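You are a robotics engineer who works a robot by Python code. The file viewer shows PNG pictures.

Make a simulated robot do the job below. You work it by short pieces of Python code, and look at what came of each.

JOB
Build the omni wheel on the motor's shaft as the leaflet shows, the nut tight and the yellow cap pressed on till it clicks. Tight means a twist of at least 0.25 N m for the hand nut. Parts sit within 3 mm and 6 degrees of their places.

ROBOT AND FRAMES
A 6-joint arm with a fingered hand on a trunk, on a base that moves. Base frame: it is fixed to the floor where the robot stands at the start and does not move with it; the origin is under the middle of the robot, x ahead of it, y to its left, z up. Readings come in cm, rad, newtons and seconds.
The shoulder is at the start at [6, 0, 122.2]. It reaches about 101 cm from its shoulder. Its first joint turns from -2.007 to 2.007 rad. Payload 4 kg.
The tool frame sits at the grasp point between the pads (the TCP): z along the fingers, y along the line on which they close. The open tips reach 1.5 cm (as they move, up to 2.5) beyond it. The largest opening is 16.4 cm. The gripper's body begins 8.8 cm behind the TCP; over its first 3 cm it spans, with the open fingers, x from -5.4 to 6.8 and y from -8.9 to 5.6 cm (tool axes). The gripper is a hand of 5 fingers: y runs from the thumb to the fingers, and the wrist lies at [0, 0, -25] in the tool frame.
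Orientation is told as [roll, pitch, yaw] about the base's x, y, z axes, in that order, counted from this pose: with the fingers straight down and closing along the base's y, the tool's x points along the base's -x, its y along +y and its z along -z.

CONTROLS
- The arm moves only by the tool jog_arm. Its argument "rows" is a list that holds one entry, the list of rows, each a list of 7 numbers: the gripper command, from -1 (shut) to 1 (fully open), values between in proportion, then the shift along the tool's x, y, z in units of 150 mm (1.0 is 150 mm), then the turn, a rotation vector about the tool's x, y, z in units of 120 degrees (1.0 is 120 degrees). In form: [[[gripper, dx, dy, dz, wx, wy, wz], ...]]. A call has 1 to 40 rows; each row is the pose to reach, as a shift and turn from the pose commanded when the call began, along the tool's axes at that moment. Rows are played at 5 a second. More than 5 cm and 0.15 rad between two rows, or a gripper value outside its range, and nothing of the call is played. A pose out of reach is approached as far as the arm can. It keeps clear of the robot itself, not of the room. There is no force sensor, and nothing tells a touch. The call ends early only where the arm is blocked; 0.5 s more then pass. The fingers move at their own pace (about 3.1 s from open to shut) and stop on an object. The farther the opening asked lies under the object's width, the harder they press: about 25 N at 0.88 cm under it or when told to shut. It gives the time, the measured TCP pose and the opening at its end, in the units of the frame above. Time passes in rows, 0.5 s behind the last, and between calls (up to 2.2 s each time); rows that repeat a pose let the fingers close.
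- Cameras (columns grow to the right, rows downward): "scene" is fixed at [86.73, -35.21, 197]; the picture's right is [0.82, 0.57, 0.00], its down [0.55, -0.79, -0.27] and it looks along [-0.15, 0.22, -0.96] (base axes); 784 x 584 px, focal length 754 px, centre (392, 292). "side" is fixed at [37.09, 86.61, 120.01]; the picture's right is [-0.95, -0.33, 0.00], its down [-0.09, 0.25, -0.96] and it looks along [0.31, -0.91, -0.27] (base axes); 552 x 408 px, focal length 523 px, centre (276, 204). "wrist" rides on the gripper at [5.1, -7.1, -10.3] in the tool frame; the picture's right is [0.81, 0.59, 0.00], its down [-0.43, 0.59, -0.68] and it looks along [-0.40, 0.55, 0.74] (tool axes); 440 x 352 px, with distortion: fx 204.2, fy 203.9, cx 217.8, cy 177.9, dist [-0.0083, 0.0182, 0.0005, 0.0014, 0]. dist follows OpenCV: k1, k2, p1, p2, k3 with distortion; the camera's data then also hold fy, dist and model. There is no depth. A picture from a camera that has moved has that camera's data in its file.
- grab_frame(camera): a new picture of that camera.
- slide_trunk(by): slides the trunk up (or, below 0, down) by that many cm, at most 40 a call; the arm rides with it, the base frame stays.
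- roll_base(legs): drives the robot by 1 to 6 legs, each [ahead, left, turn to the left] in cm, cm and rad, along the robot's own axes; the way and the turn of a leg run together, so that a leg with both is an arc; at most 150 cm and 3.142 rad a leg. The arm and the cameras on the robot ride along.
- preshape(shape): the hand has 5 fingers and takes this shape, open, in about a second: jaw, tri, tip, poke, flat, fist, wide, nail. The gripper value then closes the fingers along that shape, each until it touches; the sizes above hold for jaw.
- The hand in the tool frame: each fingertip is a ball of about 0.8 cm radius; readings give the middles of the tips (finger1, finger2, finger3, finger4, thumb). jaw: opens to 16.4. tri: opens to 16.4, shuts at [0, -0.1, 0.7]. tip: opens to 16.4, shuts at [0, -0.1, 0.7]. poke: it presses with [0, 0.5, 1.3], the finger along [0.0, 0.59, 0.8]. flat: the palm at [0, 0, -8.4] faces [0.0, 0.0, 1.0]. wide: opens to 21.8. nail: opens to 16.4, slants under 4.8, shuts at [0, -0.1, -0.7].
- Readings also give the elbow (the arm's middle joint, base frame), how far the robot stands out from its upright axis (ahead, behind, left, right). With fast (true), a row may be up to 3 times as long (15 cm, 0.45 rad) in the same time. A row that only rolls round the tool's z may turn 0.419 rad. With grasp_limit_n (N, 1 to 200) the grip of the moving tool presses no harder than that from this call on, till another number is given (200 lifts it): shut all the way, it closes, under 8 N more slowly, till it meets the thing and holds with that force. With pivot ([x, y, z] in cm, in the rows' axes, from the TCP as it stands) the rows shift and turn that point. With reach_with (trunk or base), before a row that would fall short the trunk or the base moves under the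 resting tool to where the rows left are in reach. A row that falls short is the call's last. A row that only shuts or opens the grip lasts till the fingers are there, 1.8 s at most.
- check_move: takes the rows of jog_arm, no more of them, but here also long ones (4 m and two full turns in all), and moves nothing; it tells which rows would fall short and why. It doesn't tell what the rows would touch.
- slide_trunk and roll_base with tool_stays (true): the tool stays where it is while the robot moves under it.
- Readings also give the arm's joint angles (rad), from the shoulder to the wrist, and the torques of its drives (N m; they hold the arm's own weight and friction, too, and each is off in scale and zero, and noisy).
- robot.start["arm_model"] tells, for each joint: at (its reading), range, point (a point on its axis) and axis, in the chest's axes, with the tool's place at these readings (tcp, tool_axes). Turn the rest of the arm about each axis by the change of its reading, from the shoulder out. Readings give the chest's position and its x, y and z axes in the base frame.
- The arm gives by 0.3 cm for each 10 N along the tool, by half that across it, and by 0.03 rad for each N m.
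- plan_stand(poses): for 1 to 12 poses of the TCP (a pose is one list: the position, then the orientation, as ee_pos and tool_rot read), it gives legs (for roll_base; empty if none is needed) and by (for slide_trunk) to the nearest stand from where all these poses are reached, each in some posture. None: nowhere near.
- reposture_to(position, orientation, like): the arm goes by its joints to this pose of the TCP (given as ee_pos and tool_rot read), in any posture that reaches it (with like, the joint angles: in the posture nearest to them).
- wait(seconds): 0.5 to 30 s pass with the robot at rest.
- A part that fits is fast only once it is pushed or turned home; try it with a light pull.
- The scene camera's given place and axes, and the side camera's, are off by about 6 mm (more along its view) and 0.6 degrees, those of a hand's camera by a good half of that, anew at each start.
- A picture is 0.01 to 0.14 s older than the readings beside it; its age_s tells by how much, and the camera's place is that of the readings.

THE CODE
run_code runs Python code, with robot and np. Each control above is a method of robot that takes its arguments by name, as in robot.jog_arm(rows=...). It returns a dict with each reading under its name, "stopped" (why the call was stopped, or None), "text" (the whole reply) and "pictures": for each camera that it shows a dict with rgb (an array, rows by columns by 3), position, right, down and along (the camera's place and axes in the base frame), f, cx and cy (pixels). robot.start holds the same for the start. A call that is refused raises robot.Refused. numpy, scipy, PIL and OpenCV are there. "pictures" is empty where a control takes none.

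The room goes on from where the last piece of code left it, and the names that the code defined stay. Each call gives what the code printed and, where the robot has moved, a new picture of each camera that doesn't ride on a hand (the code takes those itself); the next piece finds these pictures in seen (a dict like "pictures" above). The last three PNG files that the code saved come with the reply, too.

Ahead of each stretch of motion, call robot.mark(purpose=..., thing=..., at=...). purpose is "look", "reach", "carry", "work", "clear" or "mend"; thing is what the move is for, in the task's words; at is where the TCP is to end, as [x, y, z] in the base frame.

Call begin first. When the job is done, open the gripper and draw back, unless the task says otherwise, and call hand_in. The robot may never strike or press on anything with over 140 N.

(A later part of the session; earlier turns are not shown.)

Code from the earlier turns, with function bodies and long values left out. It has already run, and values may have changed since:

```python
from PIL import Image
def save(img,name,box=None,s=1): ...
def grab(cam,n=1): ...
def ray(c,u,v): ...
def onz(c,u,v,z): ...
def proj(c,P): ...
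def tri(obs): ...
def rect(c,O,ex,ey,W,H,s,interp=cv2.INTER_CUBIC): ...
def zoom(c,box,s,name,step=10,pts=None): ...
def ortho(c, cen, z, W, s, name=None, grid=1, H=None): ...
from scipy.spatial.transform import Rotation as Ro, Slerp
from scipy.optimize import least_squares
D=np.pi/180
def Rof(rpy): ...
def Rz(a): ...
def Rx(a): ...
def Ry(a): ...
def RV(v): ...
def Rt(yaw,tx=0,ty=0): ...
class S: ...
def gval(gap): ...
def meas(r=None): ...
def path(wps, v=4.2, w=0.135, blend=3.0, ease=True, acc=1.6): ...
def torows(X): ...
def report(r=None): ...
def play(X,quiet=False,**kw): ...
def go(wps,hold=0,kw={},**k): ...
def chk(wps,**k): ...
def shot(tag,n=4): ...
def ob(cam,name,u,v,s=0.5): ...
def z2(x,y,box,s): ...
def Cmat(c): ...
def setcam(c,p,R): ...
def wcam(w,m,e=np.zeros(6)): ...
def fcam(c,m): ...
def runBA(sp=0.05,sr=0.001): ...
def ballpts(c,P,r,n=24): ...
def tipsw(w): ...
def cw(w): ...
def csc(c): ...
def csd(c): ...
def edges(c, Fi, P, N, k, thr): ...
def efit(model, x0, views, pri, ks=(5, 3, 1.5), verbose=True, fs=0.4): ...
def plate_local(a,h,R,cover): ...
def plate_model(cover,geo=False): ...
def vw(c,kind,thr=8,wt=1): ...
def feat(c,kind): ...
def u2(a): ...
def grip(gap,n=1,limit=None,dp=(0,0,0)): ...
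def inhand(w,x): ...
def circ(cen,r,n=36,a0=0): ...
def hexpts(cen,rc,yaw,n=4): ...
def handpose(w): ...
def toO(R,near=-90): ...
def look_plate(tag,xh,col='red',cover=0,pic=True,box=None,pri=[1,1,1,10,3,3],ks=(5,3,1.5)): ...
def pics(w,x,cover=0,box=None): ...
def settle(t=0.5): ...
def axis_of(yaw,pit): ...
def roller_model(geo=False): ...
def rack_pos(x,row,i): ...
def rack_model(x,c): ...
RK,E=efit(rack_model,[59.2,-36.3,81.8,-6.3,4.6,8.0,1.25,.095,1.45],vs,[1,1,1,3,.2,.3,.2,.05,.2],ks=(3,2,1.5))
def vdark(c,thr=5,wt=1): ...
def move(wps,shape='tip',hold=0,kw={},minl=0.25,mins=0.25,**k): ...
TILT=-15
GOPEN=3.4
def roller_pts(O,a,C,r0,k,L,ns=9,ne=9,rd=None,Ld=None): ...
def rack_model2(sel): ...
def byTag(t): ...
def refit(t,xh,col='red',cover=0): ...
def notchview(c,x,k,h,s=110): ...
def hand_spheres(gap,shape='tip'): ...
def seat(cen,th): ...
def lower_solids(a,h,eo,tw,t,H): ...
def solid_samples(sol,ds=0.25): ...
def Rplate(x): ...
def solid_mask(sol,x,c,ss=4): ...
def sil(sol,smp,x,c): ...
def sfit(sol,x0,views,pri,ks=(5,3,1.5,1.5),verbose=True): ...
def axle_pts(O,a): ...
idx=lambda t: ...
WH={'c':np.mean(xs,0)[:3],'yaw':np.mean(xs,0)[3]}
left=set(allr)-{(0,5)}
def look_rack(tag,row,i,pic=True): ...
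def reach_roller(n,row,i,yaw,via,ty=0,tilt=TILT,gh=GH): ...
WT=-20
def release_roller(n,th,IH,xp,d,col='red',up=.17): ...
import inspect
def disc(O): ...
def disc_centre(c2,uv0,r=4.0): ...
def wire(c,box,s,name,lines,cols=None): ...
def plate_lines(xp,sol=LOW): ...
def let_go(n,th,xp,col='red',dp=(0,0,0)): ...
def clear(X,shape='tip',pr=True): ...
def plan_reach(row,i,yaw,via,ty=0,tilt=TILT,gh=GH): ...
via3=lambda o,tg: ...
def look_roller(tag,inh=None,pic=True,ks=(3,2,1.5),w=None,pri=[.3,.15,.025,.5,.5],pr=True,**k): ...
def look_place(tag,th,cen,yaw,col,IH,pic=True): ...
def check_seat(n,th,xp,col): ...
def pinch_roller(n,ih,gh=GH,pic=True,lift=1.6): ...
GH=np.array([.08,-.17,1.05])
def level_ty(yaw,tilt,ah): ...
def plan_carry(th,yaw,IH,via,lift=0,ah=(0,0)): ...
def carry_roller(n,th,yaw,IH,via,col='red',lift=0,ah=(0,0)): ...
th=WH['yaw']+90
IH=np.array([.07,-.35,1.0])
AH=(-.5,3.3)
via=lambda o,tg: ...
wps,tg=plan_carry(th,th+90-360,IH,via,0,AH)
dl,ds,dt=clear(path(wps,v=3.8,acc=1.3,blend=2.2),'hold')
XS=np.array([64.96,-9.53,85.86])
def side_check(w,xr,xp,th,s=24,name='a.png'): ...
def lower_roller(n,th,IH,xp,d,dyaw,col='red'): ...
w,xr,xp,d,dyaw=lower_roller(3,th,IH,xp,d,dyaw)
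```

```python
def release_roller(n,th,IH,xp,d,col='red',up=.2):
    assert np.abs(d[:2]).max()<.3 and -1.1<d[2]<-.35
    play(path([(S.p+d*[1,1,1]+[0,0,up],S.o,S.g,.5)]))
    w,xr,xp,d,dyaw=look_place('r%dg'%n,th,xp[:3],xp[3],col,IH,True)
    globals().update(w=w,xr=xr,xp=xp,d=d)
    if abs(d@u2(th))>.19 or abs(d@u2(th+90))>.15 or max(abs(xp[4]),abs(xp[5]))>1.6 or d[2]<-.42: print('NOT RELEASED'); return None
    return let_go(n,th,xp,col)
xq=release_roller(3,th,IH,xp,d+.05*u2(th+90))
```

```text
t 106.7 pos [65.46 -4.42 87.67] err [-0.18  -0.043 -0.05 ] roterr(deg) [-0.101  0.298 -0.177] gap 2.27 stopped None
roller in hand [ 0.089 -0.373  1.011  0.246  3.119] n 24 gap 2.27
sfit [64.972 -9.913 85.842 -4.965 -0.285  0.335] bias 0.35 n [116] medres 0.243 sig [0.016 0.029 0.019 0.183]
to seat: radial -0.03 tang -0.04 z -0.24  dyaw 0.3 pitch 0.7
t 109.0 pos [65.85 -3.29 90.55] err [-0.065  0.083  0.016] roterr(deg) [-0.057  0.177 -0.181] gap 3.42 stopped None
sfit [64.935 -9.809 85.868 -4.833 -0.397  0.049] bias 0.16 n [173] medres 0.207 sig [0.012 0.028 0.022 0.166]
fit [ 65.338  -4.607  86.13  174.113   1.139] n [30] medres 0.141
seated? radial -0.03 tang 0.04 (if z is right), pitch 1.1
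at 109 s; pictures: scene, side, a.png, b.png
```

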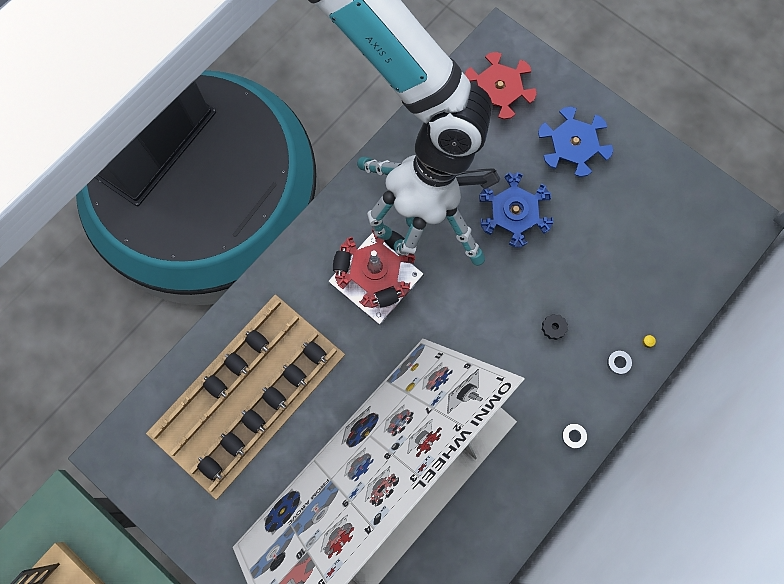

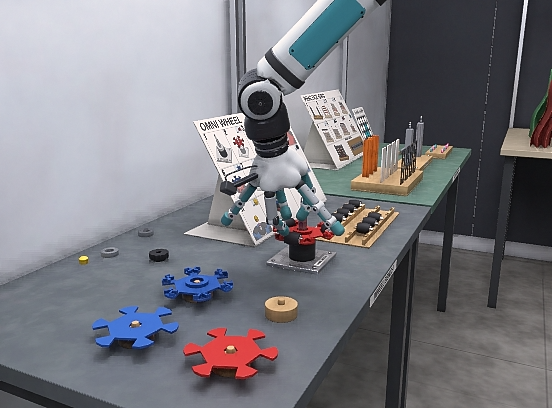

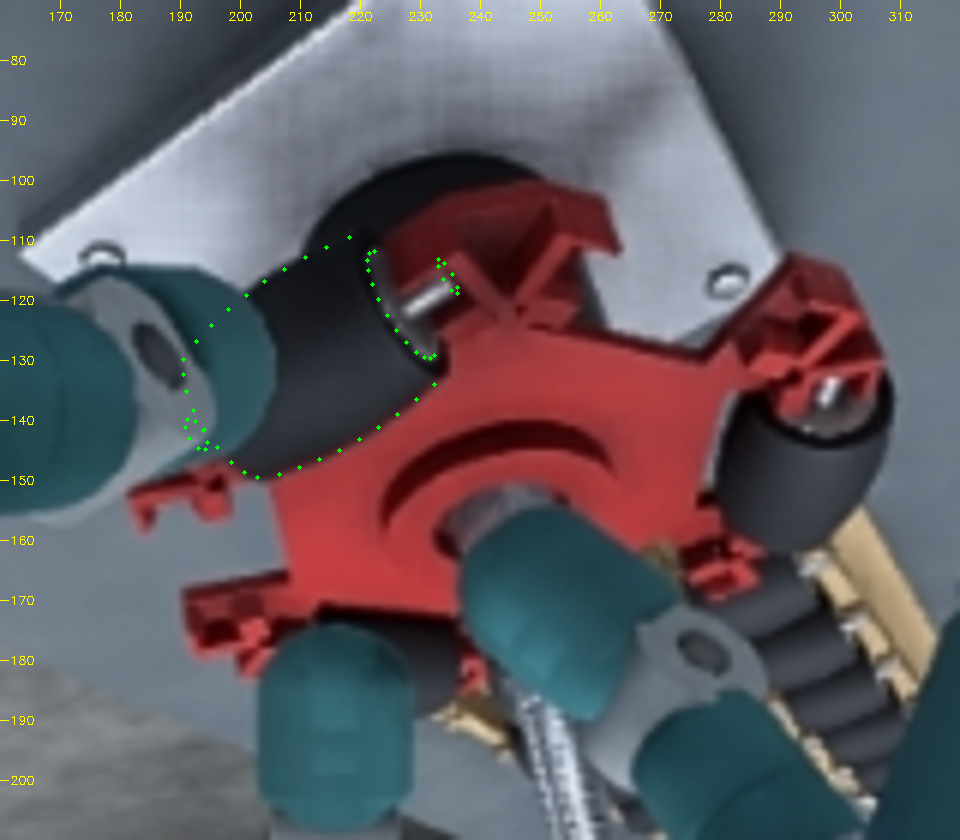

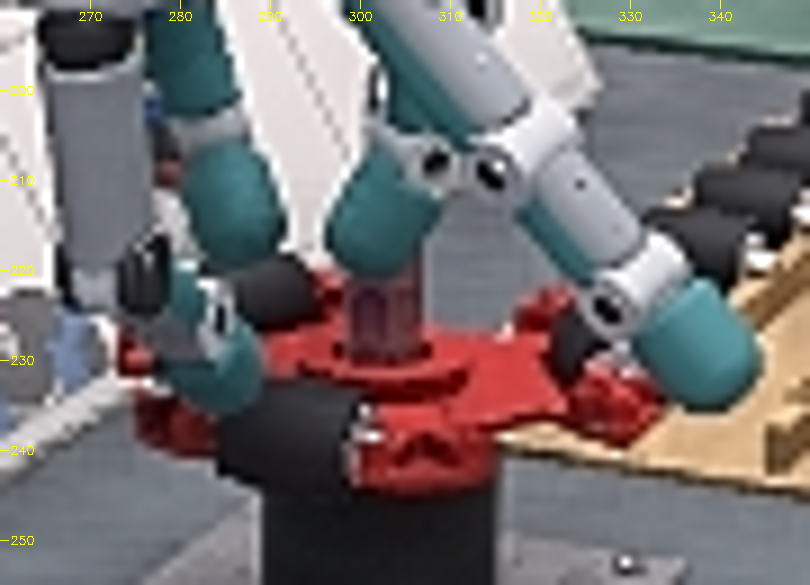

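```python
def pinch_roller(n,ih,gh=None,pic=True,lift=1.6):
    gh=GH if gh is None else gh
    R=Rt(*S.o); d=ih-gh; assert np.abs(d[:2]).max()<0.7 and 2<d[2]<3.6
    X=path([(S.p+R@(d*[1,1,.35]),S.o,S.g,1.2),(S.p+R@d,S.o,S.g,1.0)],blend=.5)
    X=np.vstack([X,X[-1],np.r_[X[-1,:6],gval(1.4)],np.r_[X[-1,:6],gval(1.4)]])
    if lift: X=np.vstack([X]+[X[-1]+np.r_[0,0,z,0,0,0,0] for z in(.25,.8,lift)])
    play(X,grasp_limit_n=7); print(S.r['fingertips'])
    return look_roller('r%dc'%n,ks=(5,3,2,1.5),pic=pic,pri=[.3,.15,.025,1,3])
via4=lambda o,tg:[(np.array([65.5,-2.5,96.5]),(-186,-17,0)),(np.array([58,-21,96.]),o)]
plan_reach(0,1,RK[3]-180,via4,gh=GH)
w,ih=reach_roller(4,0,1,RK[3]-180,via4,gh=GH)
```

```text
[ 55.803 -28.724  82.862]
rows 14 clear: leaflet 6.9 shaft 2.4 table 0.4 wheel 2.4 (row 0; inner rows 6.2)
14 rows
every row is in reach
fingertips at the last pose, as now bent (base frame): [[67.4, -26.1, 82.9], [56.9, -31.0, 82.7], [54.2, -30.6, 82.8], [45.1, -23.8, 82.9], [56.0, -26.5, 81.6]]
rows 12 clear: leaflet 8.2 shaft 2.4 table 3.1 wheel 2.4 (row 0; inner rows 6.2)
t 112.0 pos [ 55.89 -27.81  85.47] err [ 0.007  0.193 -0.097] roterr(deg) [-0.17   0.134 -0.054] gap 3.45 stopped None
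rack fit [ 56.001 -28.881  81.828] roller [0.01  0.067 0.003] n 33 in hand [ 0.109 -0.056  3.835]
at 112 s; pictures: scene, side, a.png
```

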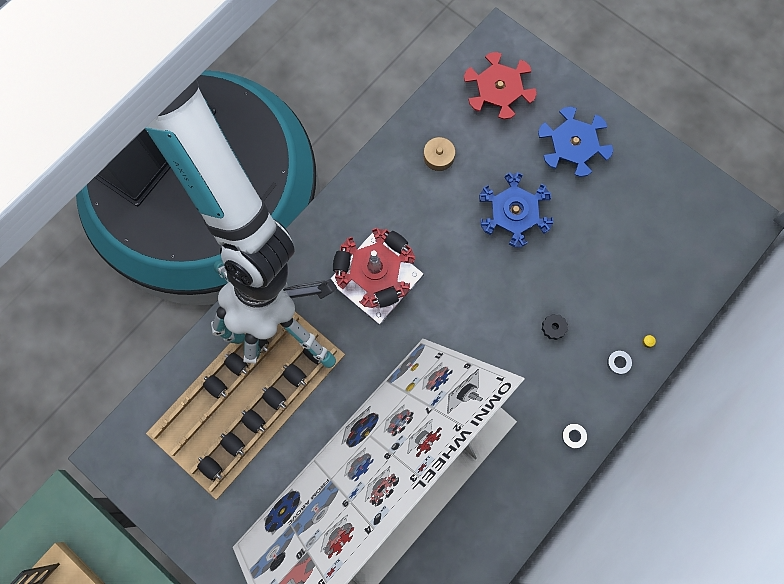

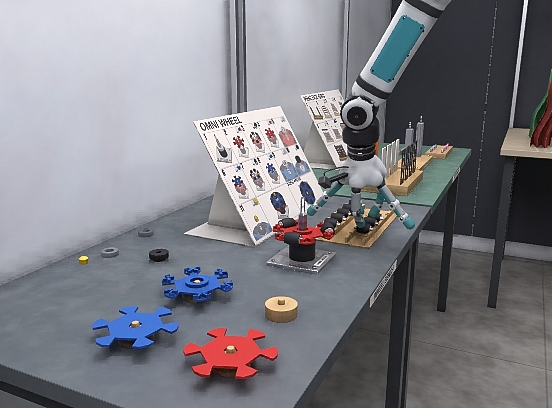

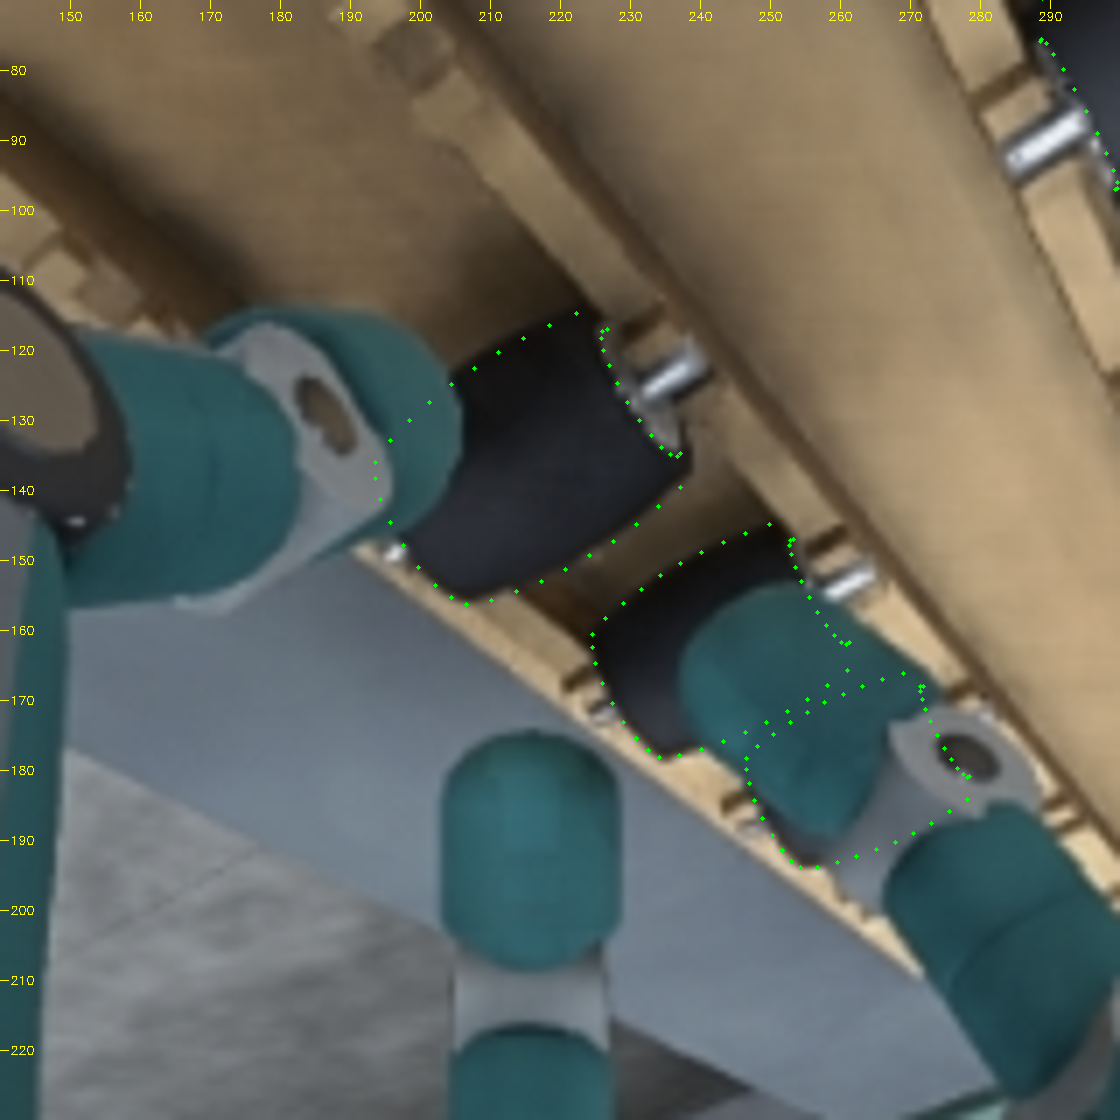

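```python
w,xr,ih,ah=pinch_roller(4,ih); left.discard((0,1))
th=WH['yaw']+30; IH=ih.copy(); AH=tuple(ah)
via=lambda o,tg:[(S.p+[0,.5,4],S.o),(np.array([59,-20,97.]),(-200,-17,0)),(np.array([70.5,-7.5,97.]),o),(tg+[0,0,1.7]+u2(th)*1.5+[0,0,4],o)]
wps,tg=plan_carry(th,th+90-360,IH,via,0,AH); print(wps[-1]); 
dl,ds,dt=clear(path(wps,v=3.8,acc=1.3,blend=2.2),'hold'); chk(wps)
```

```text
t 115.0 pos [ 55.77 -28.76  84.44] err [-0.05   0.072 -0.066] roterr(deg) [-0.182  0.02  -0.054] gap 2.35 stopped None
[[9.81, -3.24, 0.1], [1.21, 1.65, 0.55], [-1.14, 1.55, 0.64], [-9.12, -3.01, 0.45], [0.03, -1.99, 0.71]]
roller in hand [ 0.103 -0.185  0.988  0.256  0.118] n 27 gap 2.35
(array([69.887, -7.155, 89.072]), array([-245.105,  -20.   ,   -0.025]), np.float64(-0.8292682926829268), 1.5)
rows 15 clear: leaflet 1.9 shaft 1.9 table 3.2 wheel -0.7 (row 14; inner rows 6.6)
15 rows
would fall short: row 12 (row 12: joint 5 at its end (1 is at the shoulder); short by 1.1 cm and 0.017 rad; another posture of the arm reaches the last pose; with reach_with the robot looks for a place from which the rows are in reach)
fingertips at the last pose, as now bent (base frame): [[76.7, -14.8, 87.8], [68.8, -8.9, 89.0], [67.9, -6.9, 89.0], [68.5, 2.2, 87.6], [71.4, -6.4, 87.7]]
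at 115 s; pictures: scene, side, a.png
```

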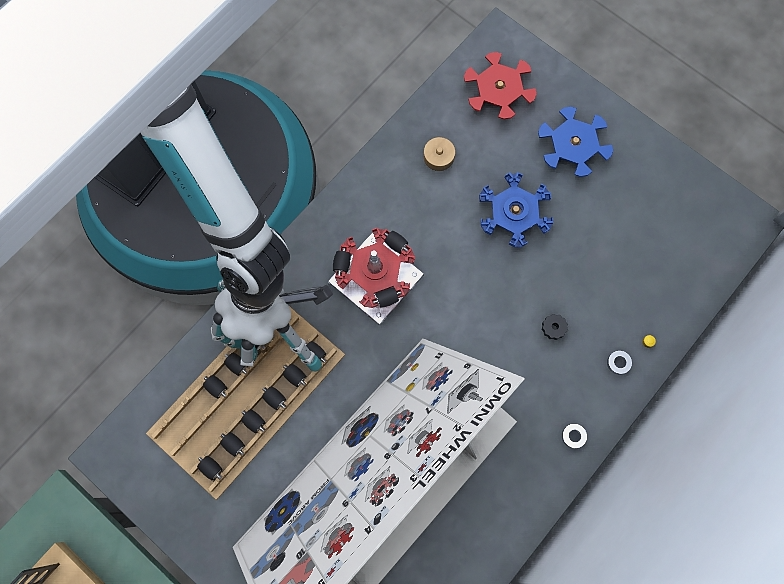

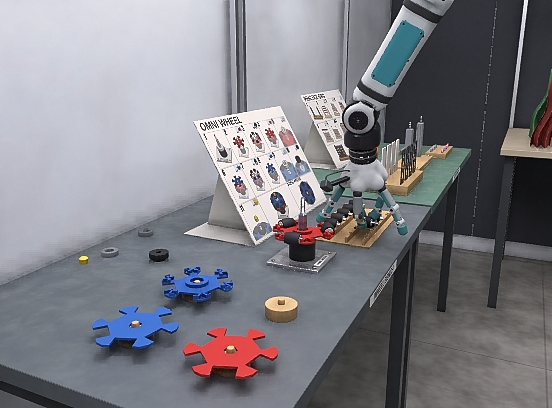

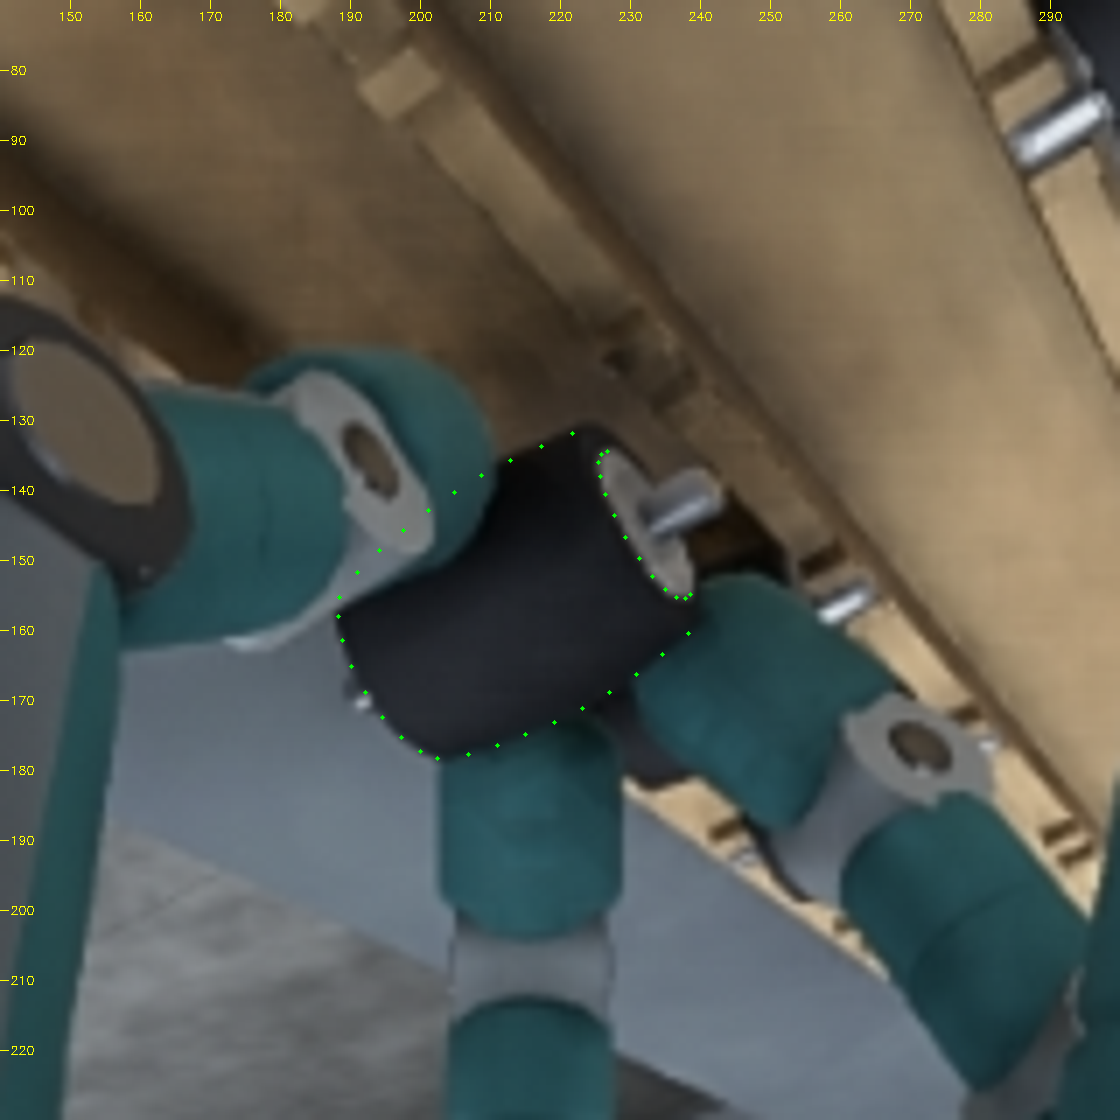

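```python
print(robot.start['arm_model'])
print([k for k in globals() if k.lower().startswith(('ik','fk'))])
via=lambda o,tg:[(S.p+[0,.5,4],S.o),(np.array([59,-20,97.]),(-200,-12,0)),(np.array([70.5,-7.5,97.]),o*[1,.5,1]),(tg+[0,0,1.7]+u2(th)*1.0+[0,0,3],o*[1,.8,1])]
wps,tg=plan_carry(th,th+90-360,IH,via,0,AH); 
dl,ds,dt=clear(path(wps,v=3.8,acc=1.3,blend=2.2),'hold'); chk(wps+[(tg,wps[-1][1],S.g),(tg-Rt(*wps[-1][1])[:,2]*3,wps[-1][1],S.g)],blend=0)
```

```text
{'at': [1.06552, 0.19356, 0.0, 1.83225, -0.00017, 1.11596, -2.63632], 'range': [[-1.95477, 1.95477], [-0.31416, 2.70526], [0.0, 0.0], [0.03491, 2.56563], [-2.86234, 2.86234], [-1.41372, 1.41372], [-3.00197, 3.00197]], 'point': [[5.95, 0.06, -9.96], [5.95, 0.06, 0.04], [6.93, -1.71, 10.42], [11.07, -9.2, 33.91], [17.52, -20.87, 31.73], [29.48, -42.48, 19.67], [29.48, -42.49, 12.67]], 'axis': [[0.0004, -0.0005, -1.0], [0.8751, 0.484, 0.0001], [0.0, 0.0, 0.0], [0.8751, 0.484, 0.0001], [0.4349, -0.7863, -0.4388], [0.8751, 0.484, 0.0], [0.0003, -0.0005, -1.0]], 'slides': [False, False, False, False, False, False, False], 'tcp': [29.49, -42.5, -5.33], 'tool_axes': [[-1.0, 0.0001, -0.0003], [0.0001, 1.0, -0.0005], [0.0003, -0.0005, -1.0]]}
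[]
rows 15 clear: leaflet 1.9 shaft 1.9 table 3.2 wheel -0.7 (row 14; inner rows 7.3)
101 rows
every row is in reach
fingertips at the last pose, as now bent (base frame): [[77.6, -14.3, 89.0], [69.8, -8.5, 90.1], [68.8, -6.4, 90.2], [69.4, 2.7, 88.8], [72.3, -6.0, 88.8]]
at 115 s; pictures: scene, side
```

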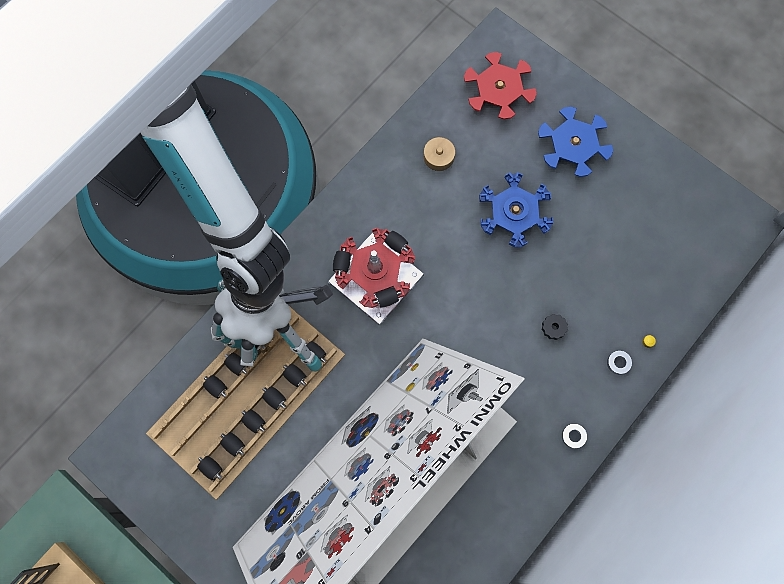

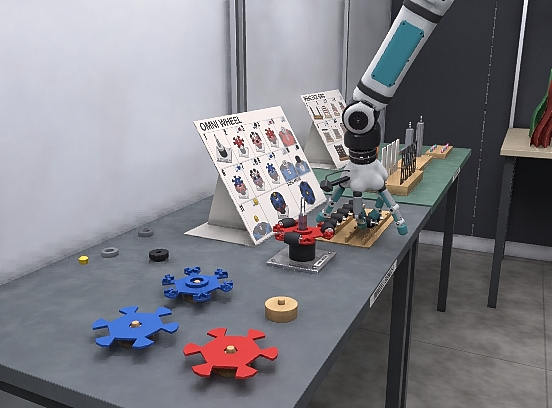

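```python
src=inspect.getsource(path).replace("            cur=b2\n","            cur=b2\n        else: cur=b1\n"); exec(src); PATHSRC=src
AM=robot.start['arm_model']; AT=np.array(AM['at']); ARG=np.array(AM['range']); APT=np.array(AM['point']); AAX=np.array(AM['axis'])
def fk(q):
    R=np.eye(3); t=np.zeros(3); pts=[]
    for i in range(7):
        pts.append(R@APT[i]+t)
        if i==2: continue
        Ri=RV(AAX[i]/np.linalg.norm(AAX[i])*(q[i]-AT[i])); t=t+R@(APT[i]-Ri@APT[i]); R=R@Ri
    return R@np.array(AM['tcp'])+t, R@np.array(AM['tool_axes']).T, np.array(pts)
def chest(): return np.array(S.r['chest position']), np.array(S.r['chest axes']).T
def ik(p,R,q0,ch=None):
    cp,cR=ch or chest(); pl=cR.T@(np.array(p)-cp); Rl=cR.T@R; idx=[0,1,3,4,5,6]
    def res(y):
        q=np.zeros(7); q[idx]=y; a,B,_=fk(q); return np.r_[a-pl,Ro.from_matrix(B@Rl.T).as_rotvec()*30]
    o=least_squares(res,np.array(q0)[idx],method='lm'); q=np.zeros(7); q[idx]=o.x
    return q,np.linalg.norm(o.fun)
def margins(X,q0=None,ch=None,pr=True):
    q=np.array(S.r['joint angles'] if q0 is None else q0); Q=[];E=[]
    for x in X: q,e=ik(x[:3],Rt(*x[3:6]),q,ch); Q.append(q); E.append(e)
    Q=np.array(Q); m=np.minimum(Q-ARG[:,0],ARG[:,1]-Q); m[:,2]=9
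    if pr: print('joint margins',m.min(0).round(2),'max step',np.abs(np.diff(Q,axis=0)).max(0).round(2) if len(Q)>1 else '','ik err %.2f'%max(E),'end',Q[-1].round(2))
    return Q,m.min(),max(E)
print(ik(S.p,Rt(*S.o),S.r['joint angles']),S.r['joint angles'])
X=path(wps+[(tg,wps[-1][1],S.g),(tg-Rt(*wps[-1][1])[:,2]*3,wps[-1][1],gval(3.3))],v=3.8,acc=1.3,blend=.5); clear(X,'hold'); margins(X);
```

```text
(array([ 0.418,  0.911,  0.   ,  1.663, -0.498,  0.541,  1.689]), np.float64(4.4904132616072805e-14)) [0.417, 0.906, 0.0, 1.672, -0.506, 0.538, 1.7]
rows 19 clear: leaflet 1.2 shaft 2.0 table 3.2 wheel -1.0 (row 15; inner rows -0.4)
joint margins [1.54 1.01 9.   0.74 2.38 0.   0.28] max step [0.04 0.1  0.   0.12 0.05 0.07 0.14] ik err 0.00 end [ 0.04  1.27  0.    0.77 -0.16  1.41  2.71]
at 115 s; pictures: none, as the robot has not moved
```

```python
w,xr,xp,d,dyaw=carry_roller(4,th,th+90-360,IH,via,ah=AH); print(S.r['joint angles'])
```

```text
rows 15 clear: leaflet 1.9 shaft 1.9 table 3.2 wheel -0.7 (row 14; inner rows 7.3)
t 118.5 pos [69.74 -7.06 89.12] err [-0.147  0.095  0.048] roterr(deg) [-0.089  0.27   0.106] gap 2.39 stopped None
roller in hand [ 0.116 -0.209  1.001 -0.116  0.712] n 22 gap 2.39
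sfit [64.714 -9.51  85.891 -4.754 -0.017  0.482] bias 0.50 n [112] medres 0.236 sig [0.032 0.011 0.025 0.159]
to seat: radial 0.08 tang -0.08 z -1.69  dyaw 0.1 pitch -0.7
[0.051, 1.241, 0.0, 0.86, -0.166, 1.354, 2.717]
at 118 s; pictures: scene, side, a.png, b.png
```

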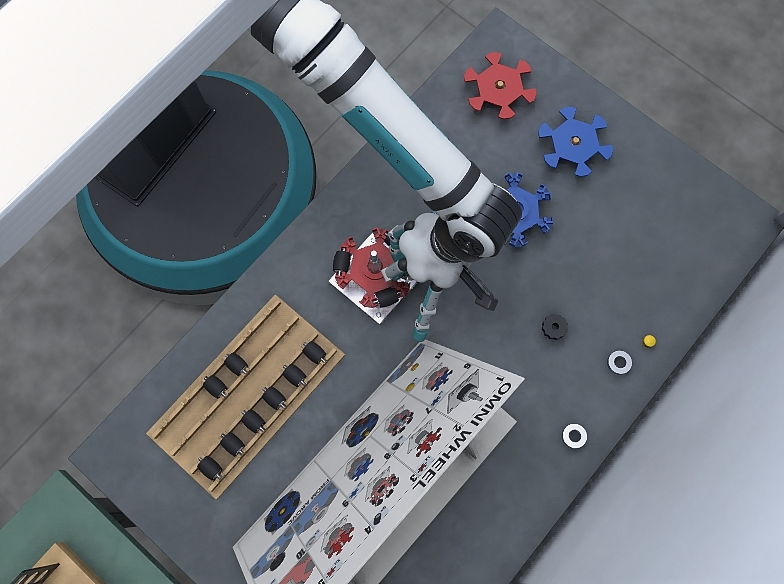

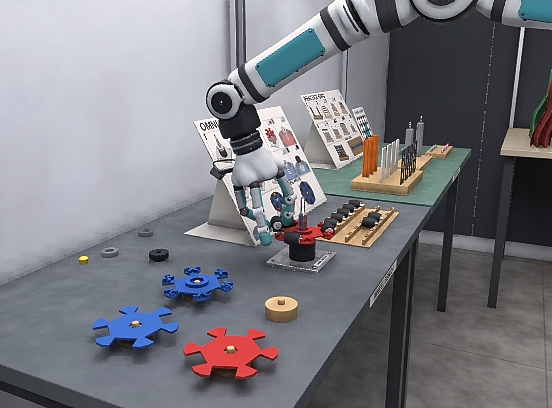

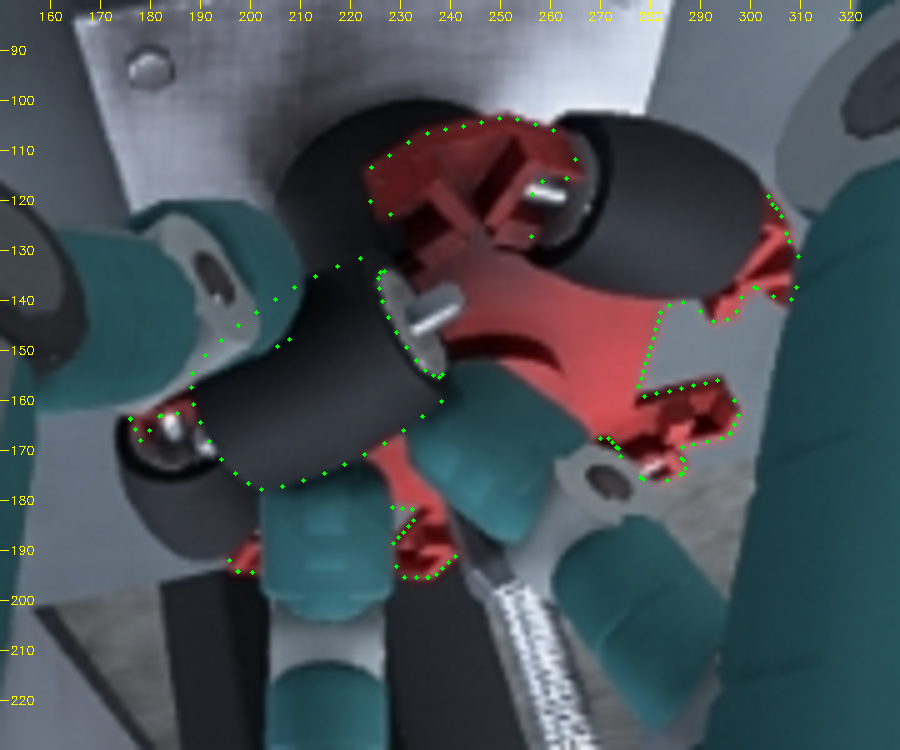

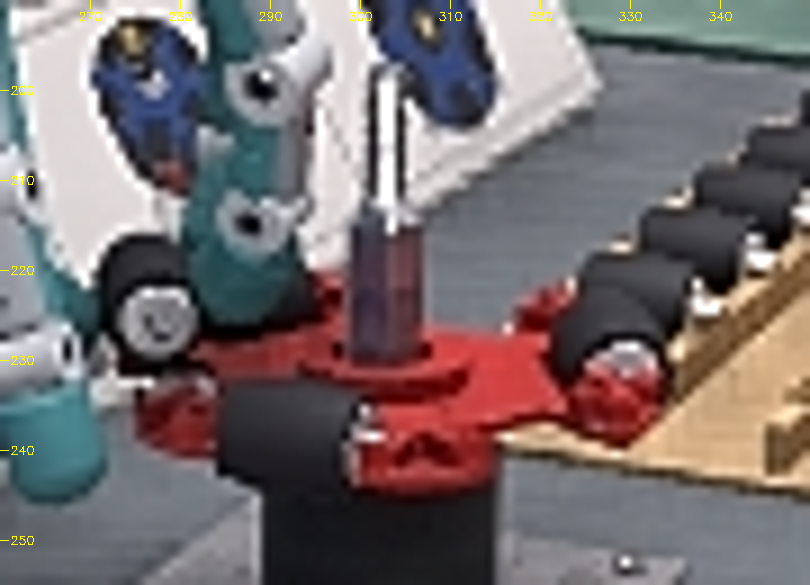

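```python
w,xr,xp,d,dyaw=lower_roller(4,th,IH,xp,d,dyaw); side_check(w,xr,xp,th,16,'b.png')
```

```text
t 119.2 pos [69.94 -7.17 88.13] err [-0.059  0.024 -0.003] roterr(deg) [-0.193  0.222  0.028] gap 2.42 stopped None
roller in hand [ 0.113 -0.193  0.993 -0.317  0.142] n 20 gap 2.42
sfit [64.69  -9.633 85.832 -4.79  -0.013  0.401] bias 0.59 n [101] medres 0.192 sig [0.035 0.01  0.024 0.17 ]
to seat: radial -0.04 tang -0.05 z -0.71  dyaw 0.4 pitch -0.3
at 119 s; pictures: scene, side, a.png, b.png
```

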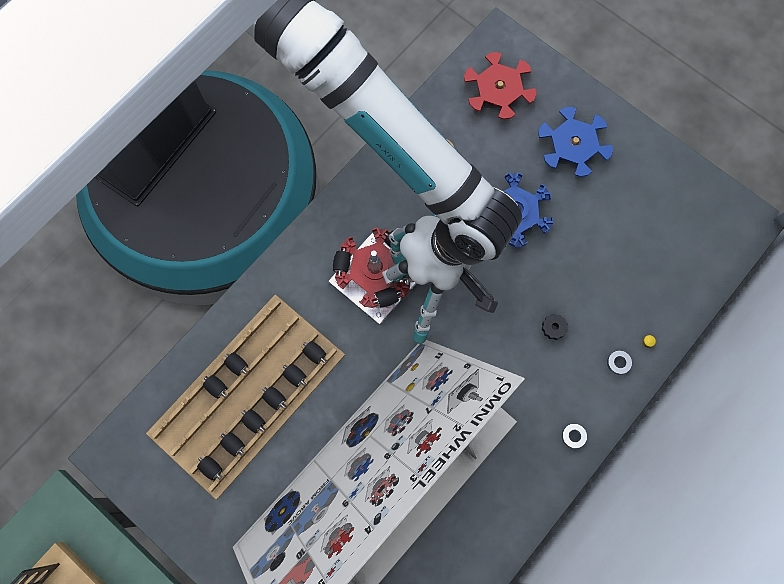

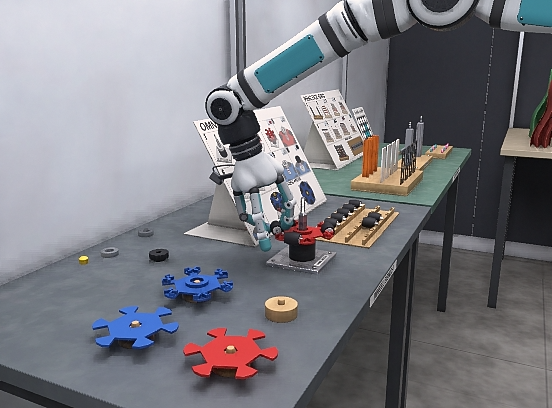

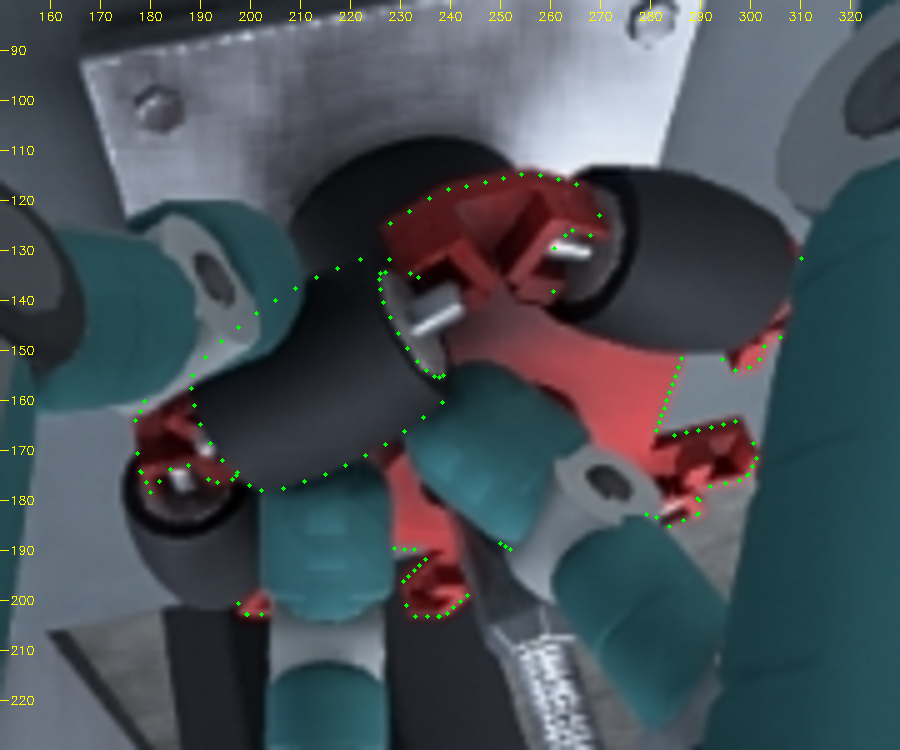

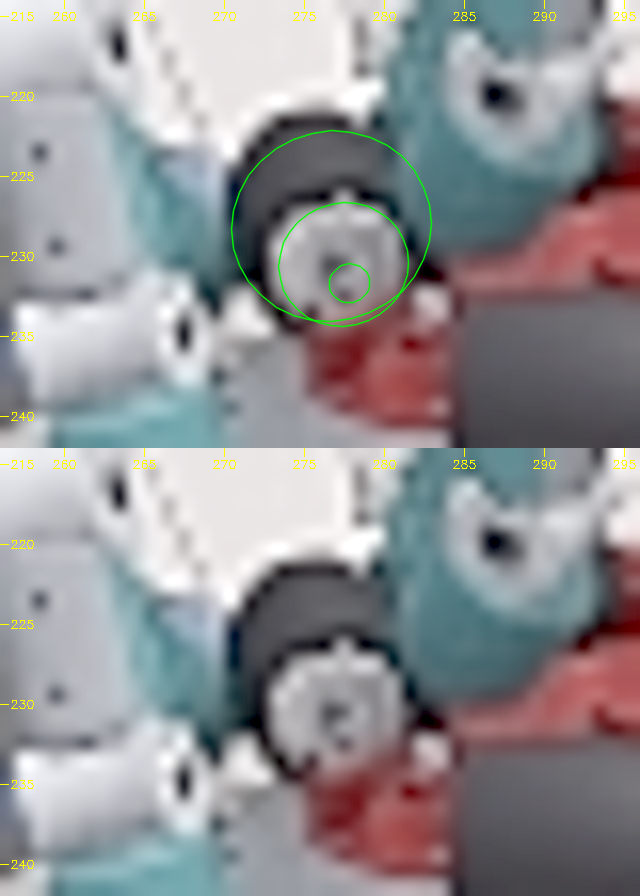

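```python
def let_go(n,th,xp,col='red',dp=(0,0,0)):
    R=Rt(*S.o); p0=S.p+np.array(dp); robot.mark(purpose='clear',thing='roller %d'%n,at=list(map(float,p0-R[:,2]*3)))
    g=gval(3.3); X=np.vstack([np.r_[S.p,S.o,g]]+[np.r_[p0-R[:,2]*s,S.o+[0,t,0],g] for s,t in((.4,0),(1.2,0),(2.2,1.2),(3.0,2.5))])
    play(X); return check_seat(n,th,xp,col)
xq=release_roller(4,th,IH,xp,d-.05*u2(th))
```

```text
t 120.0 pos [69.93 -7.18 87.56] err [-0.005  0.098 -0.059] roterr(deg) [-0.089  0.27   0.029] gap 2.41 stopped None
roller in hand [ 0.1   -0.159  0.999 -0.388  0.067] n 22 gap 2.41
sfit [64.723 -9.598 85.867 -4.936  0.278  0.521] bias 0.54 n [98] medres 0.202 sig [0.037 0.009 0.024 0.167]
to seat: radial 0.04 tang -0.02 z -0.14  dyaw 0.4 pitch -0.1
t 122.3 pos [70.78 -6.79 90.5 ] err [-0.086  0.056  0.062] roterr(deg) [-0.084  0.123 -0.087] gap 3.24 stopped None
sfit [64.774 -9.625 85.807 -4.937 -0.071  0.361] bias 0.28 n [159] medres 0.184 sig [0.031 0.008 0.028 0.153]
fit [ 69.484  -7.438  86.067 116.105   0.587] n [32] medres 0.118
seated? radial -0.06 tang -0.01 (if z is right), pitch 0.6
at 122 s; pictures: scene, side, a.png, b.png
```

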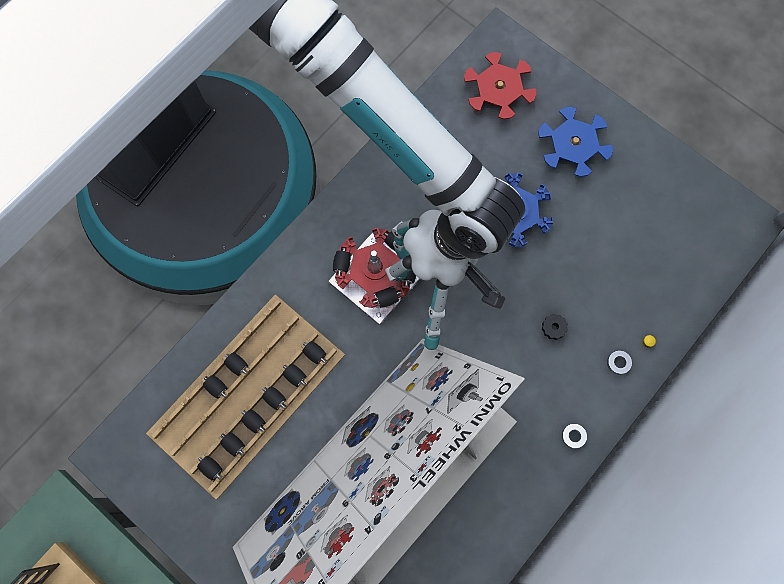

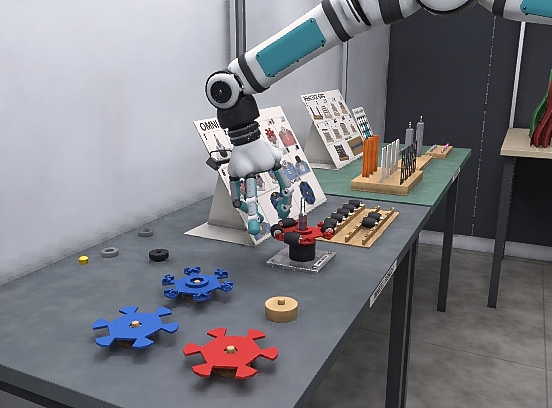

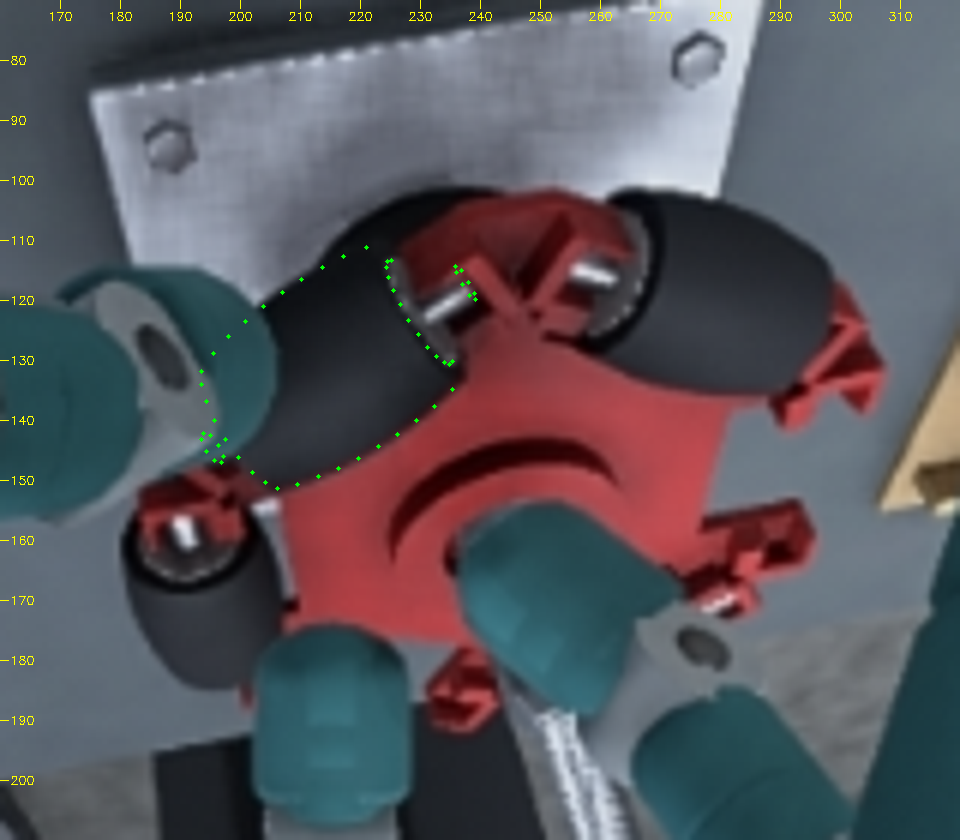

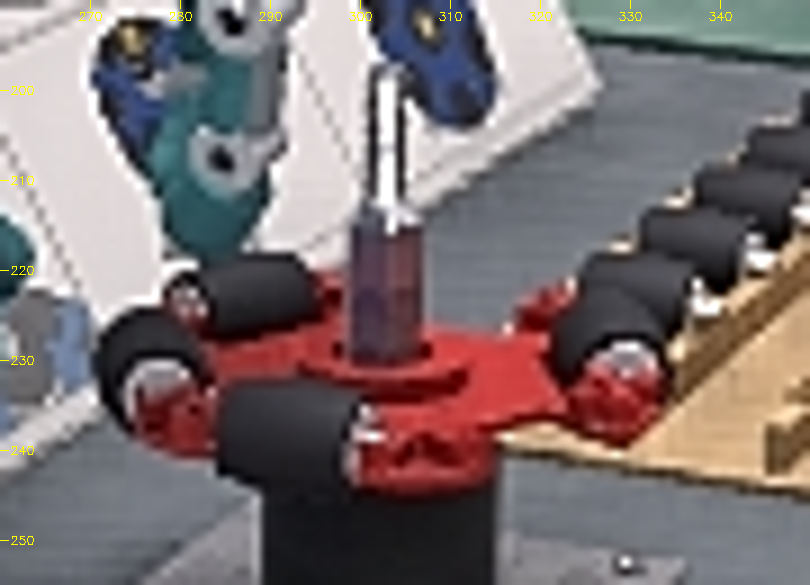

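```python
def plan_reach(row,i,yaw,via,ty=0,tilt=TILT,gh=None):
    gh=GH if gh is None else gh
    O=rack_pos(RK,row,i); o=np.array([yaw,tilt,ty]); R=Rt(*o); tg=O-R@gh; g=gval(GOPEN)
    wps=[(p,oo,g) for p,oo in via(o,tg)]+[(tg-R[:,2]*6.5,o,g),(tg-R[:,2]*2.8,o,g,2),(tg,o,g,1)]
    X=path(wps,blend=2.5); print(tg); cl=clear(X); Q,m,e=margins(X); return min(cl[:2])>.5 and m>0.005 and e<.05
via5=lambda o,tg:[(np.array([70.8,-6.8,96.7]),(-243,-9,0)),(np.array([58,-22,96.]),(-195,-13,0))]
if plan_reach(0,2,RK[3]-180,via5): w,ih=reach_roller(5,0,2,RK[3]-180,via5,gh=GH)
```

```text
[ 55.296 -33.287  82.862]
rows 16 clear: leaflet 2.5 shaft 2.1 table 0.4 wheel 2.6 (row 0; inner rows 6.4)
joint margins [1.46 1.01 9.   0.86 2.37 0.13 0.31] max step [0.06 0.11 0.   0.15 0.05 0.09 0.14] ik err 0.00 end [ 0.5   0.97  0.    1.6  -0.49  0.53  1.61]
rows 14 clear: leaflet 2.5 shaft 2.1 table 3.1 wheel 2.5 (row 0; inner rows 6.4)
t 126.2 pos [ 55.46 -32.48  85.57] err [0.084 0.086 0.003] roterr(deg) [-0.056  0.121  0.003] gap 3.39 stopped None
rack fit [ 55.496 -33.477  81.768] roller [-0.002 -0.028  0.002] n 32 in hand [ 0.088 -0.06   3.925]
at 126 s; pictures: scene, side, a.png
```

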